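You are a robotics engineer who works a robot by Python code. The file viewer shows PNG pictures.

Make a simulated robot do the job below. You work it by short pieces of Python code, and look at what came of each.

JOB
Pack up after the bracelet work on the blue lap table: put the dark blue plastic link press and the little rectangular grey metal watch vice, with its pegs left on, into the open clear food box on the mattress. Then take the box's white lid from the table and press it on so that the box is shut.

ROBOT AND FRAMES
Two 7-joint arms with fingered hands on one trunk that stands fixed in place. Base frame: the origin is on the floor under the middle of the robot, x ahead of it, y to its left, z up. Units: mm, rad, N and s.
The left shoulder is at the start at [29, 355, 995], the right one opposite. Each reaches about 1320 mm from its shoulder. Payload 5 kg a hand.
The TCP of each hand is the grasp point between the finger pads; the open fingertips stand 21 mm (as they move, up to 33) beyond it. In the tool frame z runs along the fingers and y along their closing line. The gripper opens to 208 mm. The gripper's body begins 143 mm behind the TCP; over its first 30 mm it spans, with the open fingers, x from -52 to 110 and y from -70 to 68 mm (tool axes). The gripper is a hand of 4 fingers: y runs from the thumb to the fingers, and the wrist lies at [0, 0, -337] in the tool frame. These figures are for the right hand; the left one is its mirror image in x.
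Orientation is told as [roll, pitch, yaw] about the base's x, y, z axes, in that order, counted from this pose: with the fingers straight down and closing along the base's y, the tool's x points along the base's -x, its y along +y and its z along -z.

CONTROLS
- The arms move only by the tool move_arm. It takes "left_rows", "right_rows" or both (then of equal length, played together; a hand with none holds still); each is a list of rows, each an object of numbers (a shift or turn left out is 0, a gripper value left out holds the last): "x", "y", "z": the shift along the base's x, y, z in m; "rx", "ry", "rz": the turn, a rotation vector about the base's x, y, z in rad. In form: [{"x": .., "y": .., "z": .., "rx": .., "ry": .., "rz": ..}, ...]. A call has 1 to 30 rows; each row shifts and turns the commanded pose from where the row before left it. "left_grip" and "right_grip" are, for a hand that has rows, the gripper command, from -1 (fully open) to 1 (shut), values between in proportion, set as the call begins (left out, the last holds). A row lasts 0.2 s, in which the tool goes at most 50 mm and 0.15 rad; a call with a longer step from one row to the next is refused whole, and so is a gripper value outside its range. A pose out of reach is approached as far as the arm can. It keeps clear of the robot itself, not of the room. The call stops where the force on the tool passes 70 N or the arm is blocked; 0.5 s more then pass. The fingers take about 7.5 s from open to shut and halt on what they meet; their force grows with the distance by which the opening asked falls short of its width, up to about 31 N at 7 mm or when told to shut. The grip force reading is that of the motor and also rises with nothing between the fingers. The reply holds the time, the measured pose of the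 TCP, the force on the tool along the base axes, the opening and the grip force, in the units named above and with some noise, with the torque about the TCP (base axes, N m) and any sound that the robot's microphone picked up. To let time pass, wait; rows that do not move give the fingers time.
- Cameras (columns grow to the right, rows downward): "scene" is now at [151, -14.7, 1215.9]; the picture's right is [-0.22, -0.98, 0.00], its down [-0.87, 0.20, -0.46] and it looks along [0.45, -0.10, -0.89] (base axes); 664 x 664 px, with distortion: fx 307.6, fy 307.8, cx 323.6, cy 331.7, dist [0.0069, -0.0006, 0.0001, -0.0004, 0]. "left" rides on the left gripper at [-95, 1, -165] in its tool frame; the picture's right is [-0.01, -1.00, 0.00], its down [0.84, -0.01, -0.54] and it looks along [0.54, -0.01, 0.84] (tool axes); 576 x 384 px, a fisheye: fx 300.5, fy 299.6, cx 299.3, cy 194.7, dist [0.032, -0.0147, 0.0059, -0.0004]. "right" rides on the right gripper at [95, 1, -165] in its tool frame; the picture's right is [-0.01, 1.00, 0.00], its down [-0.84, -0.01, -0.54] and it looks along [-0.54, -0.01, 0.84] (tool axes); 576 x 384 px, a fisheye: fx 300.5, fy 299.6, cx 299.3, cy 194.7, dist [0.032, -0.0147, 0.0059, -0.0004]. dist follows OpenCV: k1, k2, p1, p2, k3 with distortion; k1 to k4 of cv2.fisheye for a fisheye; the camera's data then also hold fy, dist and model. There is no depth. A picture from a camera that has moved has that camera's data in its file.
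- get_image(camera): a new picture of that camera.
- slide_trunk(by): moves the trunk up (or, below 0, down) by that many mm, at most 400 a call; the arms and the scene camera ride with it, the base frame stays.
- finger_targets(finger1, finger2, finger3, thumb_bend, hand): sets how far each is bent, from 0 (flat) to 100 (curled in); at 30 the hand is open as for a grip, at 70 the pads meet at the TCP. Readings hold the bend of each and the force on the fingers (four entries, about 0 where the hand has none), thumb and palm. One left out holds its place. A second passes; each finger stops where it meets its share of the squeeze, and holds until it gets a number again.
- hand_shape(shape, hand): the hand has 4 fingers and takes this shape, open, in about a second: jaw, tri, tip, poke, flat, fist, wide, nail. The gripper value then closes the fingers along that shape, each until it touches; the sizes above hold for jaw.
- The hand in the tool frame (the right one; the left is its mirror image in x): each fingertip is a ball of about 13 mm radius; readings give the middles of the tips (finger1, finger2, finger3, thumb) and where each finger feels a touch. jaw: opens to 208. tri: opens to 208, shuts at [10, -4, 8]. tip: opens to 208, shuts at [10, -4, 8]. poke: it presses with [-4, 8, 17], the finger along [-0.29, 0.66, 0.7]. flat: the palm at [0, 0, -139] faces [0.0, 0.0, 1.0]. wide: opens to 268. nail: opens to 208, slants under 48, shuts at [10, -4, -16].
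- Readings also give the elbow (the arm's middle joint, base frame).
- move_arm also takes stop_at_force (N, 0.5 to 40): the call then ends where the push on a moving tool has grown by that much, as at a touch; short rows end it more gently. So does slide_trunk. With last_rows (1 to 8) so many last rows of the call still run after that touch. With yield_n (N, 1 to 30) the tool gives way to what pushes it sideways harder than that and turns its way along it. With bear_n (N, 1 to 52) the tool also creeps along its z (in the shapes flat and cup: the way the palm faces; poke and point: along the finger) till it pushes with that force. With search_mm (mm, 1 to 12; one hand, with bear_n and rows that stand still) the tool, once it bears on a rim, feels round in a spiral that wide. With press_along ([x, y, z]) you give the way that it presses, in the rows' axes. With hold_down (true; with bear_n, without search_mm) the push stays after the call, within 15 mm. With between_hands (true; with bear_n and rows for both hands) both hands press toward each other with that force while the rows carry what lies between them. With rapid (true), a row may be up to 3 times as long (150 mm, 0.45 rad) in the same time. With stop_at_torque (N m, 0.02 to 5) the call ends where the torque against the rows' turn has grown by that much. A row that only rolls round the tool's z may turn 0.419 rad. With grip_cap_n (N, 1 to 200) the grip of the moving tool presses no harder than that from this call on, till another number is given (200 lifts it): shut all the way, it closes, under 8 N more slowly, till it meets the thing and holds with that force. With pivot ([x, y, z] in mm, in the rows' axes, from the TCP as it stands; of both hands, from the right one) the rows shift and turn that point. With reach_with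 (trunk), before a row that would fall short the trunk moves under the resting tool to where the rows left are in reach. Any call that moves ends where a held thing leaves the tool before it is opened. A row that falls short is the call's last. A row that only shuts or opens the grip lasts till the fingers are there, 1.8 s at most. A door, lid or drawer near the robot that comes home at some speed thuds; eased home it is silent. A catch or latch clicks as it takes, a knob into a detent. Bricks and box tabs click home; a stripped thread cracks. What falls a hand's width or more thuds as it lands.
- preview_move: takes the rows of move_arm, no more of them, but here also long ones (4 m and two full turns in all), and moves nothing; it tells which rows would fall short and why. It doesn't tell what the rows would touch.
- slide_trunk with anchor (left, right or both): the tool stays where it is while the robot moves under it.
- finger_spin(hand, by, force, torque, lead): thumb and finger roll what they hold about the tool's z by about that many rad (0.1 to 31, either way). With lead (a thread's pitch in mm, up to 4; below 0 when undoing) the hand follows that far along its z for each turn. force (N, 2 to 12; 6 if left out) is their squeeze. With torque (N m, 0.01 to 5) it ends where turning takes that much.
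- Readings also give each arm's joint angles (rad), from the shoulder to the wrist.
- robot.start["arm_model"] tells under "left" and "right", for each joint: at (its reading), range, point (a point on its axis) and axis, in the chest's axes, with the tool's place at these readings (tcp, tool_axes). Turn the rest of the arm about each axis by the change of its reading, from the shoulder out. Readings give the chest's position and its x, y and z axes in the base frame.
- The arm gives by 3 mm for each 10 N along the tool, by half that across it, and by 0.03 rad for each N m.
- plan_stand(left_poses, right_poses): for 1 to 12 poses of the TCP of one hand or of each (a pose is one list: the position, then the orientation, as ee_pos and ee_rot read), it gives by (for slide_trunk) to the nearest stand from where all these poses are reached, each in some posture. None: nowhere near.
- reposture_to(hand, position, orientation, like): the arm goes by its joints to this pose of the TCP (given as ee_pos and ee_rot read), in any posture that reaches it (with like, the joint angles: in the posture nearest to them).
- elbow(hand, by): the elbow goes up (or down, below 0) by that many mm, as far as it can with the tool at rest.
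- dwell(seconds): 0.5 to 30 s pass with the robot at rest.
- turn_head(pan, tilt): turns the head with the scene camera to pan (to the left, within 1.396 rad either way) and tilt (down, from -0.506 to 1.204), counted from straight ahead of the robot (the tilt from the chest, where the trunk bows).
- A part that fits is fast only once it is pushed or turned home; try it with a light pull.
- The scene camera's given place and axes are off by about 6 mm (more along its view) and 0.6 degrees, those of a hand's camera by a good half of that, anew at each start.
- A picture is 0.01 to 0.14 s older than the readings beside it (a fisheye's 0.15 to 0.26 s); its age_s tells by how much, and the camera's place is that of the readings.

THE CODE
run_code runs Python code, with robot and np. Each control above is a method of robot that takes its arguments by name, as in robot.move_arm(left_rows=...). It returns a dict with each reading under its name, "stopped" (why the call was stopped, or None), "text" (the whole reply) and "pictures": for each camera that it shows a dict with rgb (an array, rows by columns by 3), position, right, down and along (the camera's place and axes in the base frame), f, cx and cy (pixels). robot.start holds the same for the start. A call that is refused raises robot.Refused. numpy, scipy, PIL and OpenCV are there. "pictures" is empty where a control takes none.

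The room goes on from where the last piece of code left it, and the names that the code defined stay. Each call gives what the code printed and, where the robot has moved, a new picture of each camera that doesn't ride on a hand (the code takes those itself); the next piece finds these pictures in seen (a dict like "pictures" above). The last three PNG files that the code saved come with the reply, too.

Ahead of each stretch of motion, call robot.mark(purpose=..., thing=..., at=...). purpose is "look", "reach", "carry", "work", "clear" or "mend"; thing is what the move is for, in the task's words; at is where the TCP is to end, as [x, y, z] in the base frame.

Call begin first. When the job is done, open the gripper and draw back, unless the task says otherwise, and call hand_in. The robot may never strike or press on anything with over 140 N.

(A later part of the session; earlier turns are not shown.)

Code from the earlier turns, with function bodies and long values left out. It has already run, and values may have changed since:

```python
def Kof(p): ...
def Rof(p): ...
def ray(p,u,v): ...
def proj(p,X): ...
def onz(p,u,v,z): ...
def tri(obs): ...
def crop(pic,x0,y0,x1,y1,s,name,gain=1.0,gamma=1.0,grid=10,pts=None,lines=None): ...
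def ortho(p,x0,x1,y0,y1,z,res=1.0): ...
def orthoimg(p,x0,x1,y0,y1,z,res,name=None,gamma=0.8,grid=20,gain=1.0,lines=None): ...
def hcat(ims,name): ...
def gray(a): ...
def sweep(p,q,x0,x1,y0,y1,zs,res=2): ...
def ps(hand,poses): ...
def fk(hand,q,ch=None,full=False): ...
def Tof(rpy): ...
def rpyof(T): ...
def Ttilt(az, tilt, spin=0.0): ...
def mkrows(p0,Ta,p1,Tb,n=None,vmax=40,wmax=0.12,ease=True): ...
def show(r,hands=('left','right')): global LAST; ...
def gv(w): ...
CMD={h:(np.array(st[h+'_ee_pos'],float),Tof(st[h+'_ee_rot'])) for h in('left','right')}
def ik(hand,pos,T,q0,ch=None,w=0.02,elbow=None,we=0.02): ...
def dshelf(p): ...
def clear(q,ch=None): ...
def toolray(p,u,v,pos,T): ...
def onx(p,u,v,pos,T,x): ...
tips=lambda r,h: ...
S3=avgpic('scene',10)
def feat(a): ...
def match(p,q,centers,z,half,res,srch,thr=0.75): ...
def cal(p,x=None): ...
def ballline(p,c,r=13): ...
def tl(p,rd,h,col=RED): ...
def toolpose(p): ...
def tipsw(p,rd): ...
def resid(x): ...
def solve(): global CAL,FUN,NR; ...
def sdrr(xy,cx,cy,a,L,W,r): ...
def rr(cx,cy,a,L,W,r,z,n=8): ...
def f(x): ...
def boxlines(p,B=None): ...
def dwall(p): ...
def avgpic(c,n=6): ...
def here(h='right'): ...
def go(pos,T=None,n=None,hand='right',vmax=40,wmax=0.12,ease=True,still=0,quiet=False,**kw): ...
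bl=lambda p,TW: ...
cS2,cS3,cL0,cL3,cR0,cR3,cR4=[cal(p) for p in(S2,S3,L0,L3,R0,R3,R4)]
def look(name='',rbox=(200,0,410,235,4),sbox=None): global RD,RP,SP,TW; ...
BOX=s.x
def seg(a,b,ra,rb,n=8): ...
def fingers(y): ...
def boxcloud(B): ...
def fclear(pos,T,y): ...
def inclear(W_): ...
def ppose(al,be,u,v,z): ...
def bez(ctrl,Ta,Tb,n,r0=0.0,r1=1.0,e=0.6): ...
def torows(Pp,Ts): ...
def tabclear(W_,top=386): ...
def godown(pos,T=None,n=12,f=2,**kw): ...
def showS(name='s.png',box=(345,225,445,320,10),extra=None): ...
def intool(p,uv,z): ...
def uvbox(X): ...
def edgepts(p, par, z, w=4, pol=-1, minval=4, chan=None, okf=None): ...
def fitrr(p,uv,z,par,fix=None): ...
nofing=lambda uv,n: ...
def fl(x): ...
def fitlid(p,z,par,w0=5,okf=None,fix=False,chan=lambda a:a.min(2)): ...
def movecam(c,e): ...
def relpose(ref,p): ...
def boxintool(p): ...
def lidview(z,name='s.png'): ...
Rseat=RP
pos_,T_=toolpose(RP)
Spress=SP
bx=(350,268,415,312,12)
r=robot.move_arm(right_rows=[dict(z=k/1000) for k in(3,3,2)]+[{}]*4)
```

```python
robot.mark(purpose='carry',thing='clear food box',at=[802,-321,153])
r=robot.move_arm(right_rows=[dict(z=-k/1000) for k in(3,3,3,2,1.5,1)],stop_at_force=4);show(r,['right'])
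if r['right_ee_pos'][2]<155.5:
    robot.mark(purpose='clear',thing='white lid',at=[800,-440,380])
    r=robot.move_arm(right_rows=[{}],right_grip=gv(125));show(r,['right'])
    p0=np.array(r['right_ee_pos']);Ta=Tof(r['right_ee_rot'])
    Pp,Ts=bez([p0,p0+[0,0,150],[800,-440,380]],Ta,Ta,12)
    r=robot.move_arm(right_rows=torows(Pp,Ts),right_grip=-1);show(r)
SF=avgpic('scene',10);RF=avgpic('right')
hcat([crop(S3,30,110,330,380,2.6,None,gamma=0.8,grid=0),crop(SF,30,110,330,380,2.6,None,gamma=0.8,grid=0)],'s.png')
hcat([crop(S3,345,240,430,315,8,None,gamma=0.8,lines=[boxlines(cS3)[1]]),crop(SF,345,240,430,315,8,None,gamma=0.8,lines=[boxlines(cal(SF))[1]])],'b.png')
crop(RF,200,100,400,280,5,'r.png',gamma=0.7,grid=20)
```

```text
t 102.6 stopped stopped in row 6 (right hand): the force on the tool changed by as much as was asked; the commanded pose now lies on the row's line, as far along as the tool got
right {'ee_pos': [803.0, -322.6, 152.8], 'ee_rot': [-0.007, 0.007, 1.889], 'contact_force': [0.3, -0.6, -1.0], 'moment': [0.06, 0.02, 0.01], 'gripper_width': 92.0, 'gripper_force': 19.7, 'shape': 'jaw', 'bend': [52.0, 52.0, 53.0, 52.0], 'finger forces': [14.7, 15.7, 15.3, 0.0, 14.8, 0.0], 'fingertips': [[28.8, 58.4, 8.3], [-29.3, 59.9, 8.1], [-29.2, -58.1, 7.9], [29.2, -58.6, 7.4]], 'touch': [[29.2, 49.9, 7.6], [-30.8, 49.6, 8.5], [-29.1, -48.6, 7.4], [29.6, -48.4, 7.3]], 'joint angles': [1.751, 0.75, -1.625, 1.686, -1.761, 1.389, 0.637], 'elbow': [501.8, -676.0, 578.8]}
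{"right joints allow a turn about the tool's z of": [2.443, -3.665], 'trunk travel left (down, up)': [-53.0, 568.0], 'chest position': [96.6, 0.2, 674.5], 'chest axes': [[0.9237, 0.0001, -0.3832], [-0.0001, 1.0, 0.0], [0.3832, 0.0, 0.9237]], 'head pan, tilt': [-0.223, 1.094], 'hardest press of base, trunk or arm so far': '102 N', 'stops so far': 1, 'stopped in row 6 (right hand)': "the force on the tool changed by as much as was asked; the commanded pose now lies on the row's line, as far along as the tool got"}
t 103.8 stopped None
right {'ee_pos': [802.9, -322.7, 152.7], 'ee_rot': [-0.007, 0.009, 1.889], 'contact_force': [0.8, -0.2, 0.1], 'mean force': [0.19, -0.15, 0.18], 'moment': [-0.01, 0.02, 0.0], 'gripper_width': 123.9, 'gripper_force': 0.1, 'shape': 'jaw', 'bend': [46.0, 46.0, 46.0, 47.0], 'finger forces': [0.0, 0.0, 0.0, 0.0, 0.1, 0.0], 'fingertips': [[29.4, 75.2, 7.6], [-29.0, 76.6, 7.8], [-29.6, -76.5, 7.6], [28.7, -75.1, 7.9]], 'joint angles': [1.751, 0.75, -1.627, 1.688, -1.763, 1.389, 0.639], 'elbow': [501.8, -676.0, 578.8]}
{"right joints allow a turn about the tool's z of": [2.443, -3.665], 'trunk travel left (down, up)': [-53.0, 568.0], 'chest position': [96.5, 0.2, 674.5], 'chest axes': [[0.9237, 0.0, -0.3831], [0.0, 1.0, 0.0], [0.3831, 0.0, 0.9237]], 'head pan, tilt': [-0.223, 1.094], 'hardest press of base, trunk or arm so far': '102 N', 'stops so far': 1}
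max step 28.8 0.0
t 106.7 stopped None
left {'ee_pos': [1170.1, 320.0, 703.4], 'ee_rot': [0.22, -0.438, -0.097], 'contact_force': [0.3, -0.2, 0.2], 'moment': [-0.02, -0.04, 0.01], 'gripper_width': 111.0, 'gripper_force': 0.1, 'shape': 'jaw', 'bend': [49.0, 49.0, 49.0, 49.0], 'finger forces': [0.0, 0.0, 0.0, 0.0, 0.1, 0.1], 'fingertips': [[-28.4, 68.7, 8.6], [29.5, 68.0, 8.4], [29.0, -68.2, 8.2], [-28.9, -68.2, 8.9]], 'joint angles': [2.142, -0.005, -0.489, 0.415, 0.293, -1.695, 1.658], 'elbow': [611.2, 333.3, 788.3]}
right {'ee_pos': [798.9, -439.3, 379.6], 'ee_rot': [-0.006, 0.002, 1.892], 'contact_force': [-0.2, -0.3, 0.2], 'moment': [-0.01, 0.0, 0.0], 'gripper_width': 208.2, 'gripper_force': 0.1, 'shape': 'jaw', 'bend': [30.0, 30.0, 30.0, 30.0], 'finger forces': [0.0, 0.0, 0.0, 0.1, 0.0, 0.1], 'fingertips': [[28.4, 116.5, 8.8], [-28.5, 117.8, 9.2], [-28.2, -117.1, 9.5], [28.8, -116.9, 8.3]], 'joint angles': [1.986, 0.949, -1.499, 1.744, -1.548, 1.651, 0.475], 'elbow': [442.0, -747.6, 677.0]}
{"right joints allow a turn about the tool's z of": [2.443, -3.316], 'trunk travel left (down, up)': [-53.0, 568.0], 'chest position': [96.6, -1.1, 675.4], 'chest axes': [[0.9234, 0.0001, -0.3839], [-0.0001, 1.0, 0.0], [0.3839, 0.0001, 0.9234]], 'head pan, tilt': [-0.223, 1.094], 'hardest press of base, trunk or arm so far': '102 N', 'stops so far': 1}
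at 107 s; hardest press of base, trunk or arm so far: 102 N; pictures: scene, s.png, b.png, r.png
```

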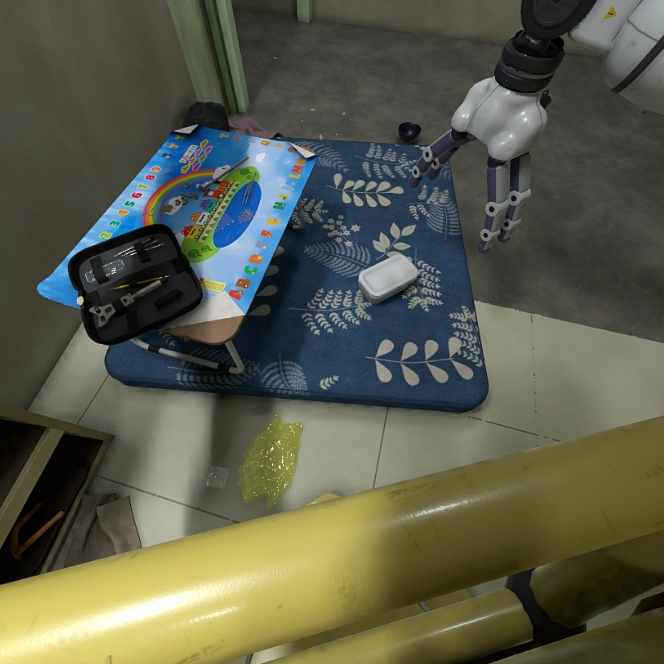

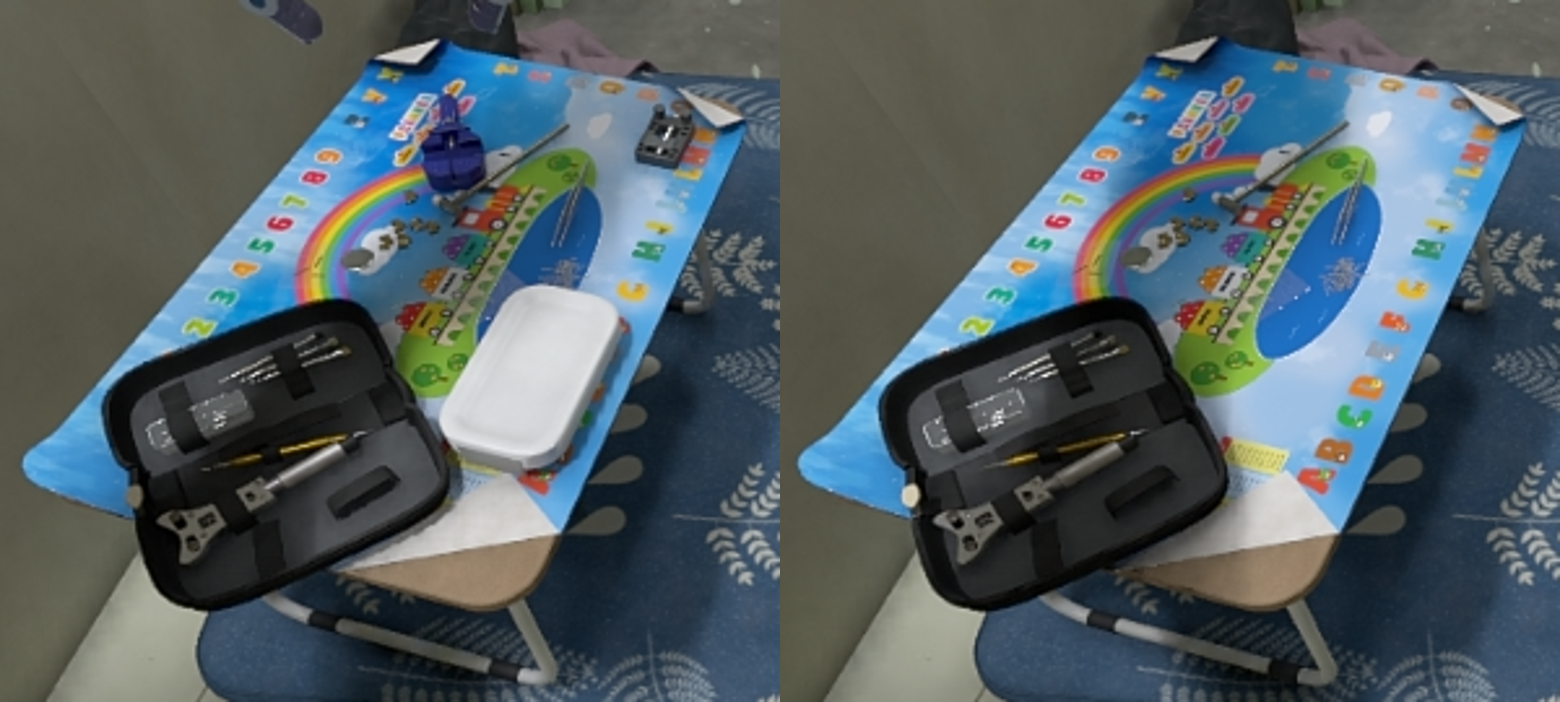

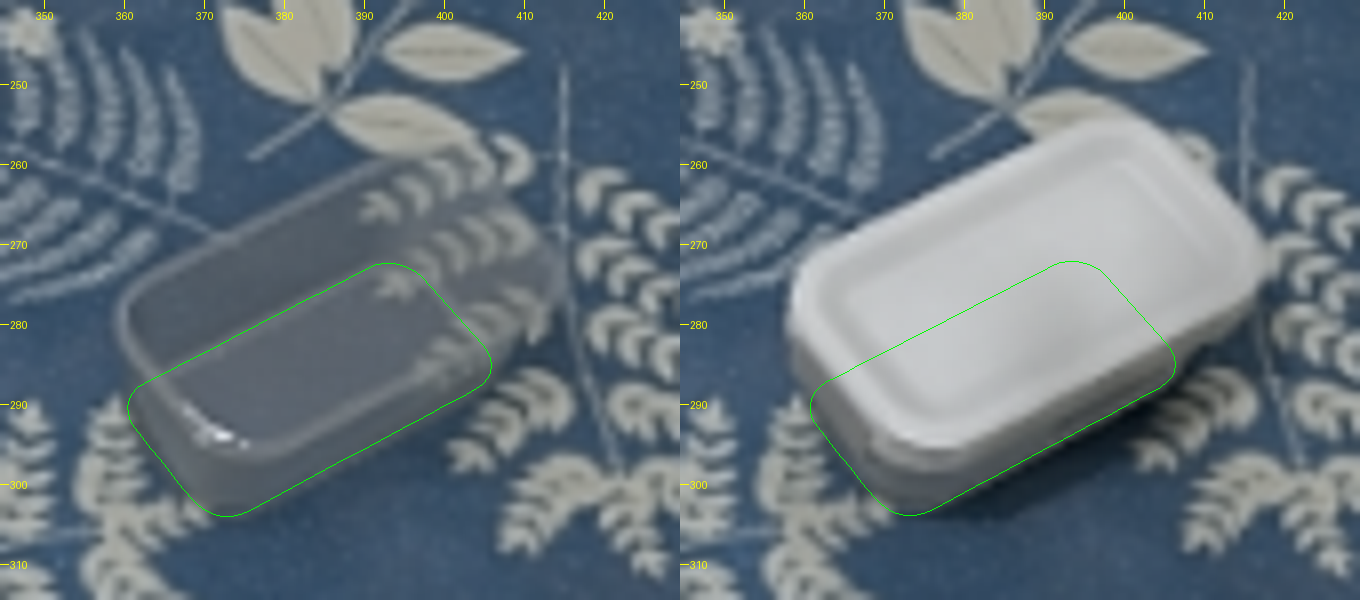

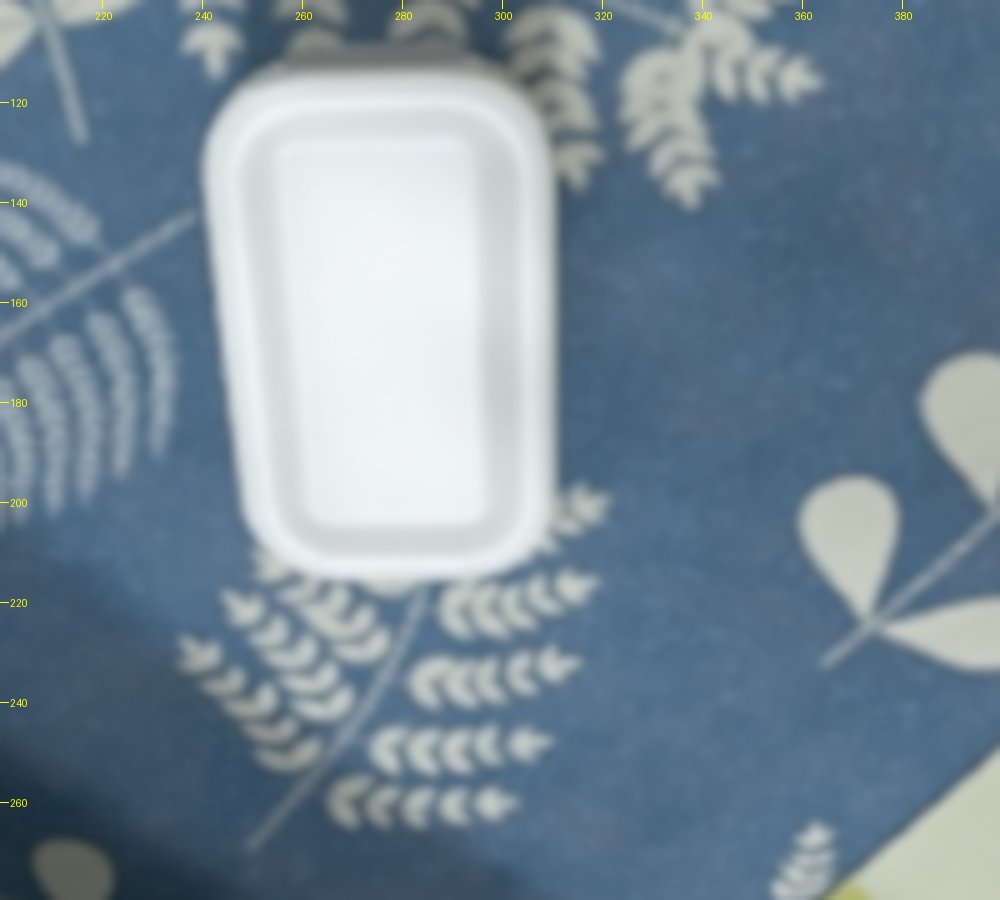

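Request:
hand_in()

```text
Handed in.
```

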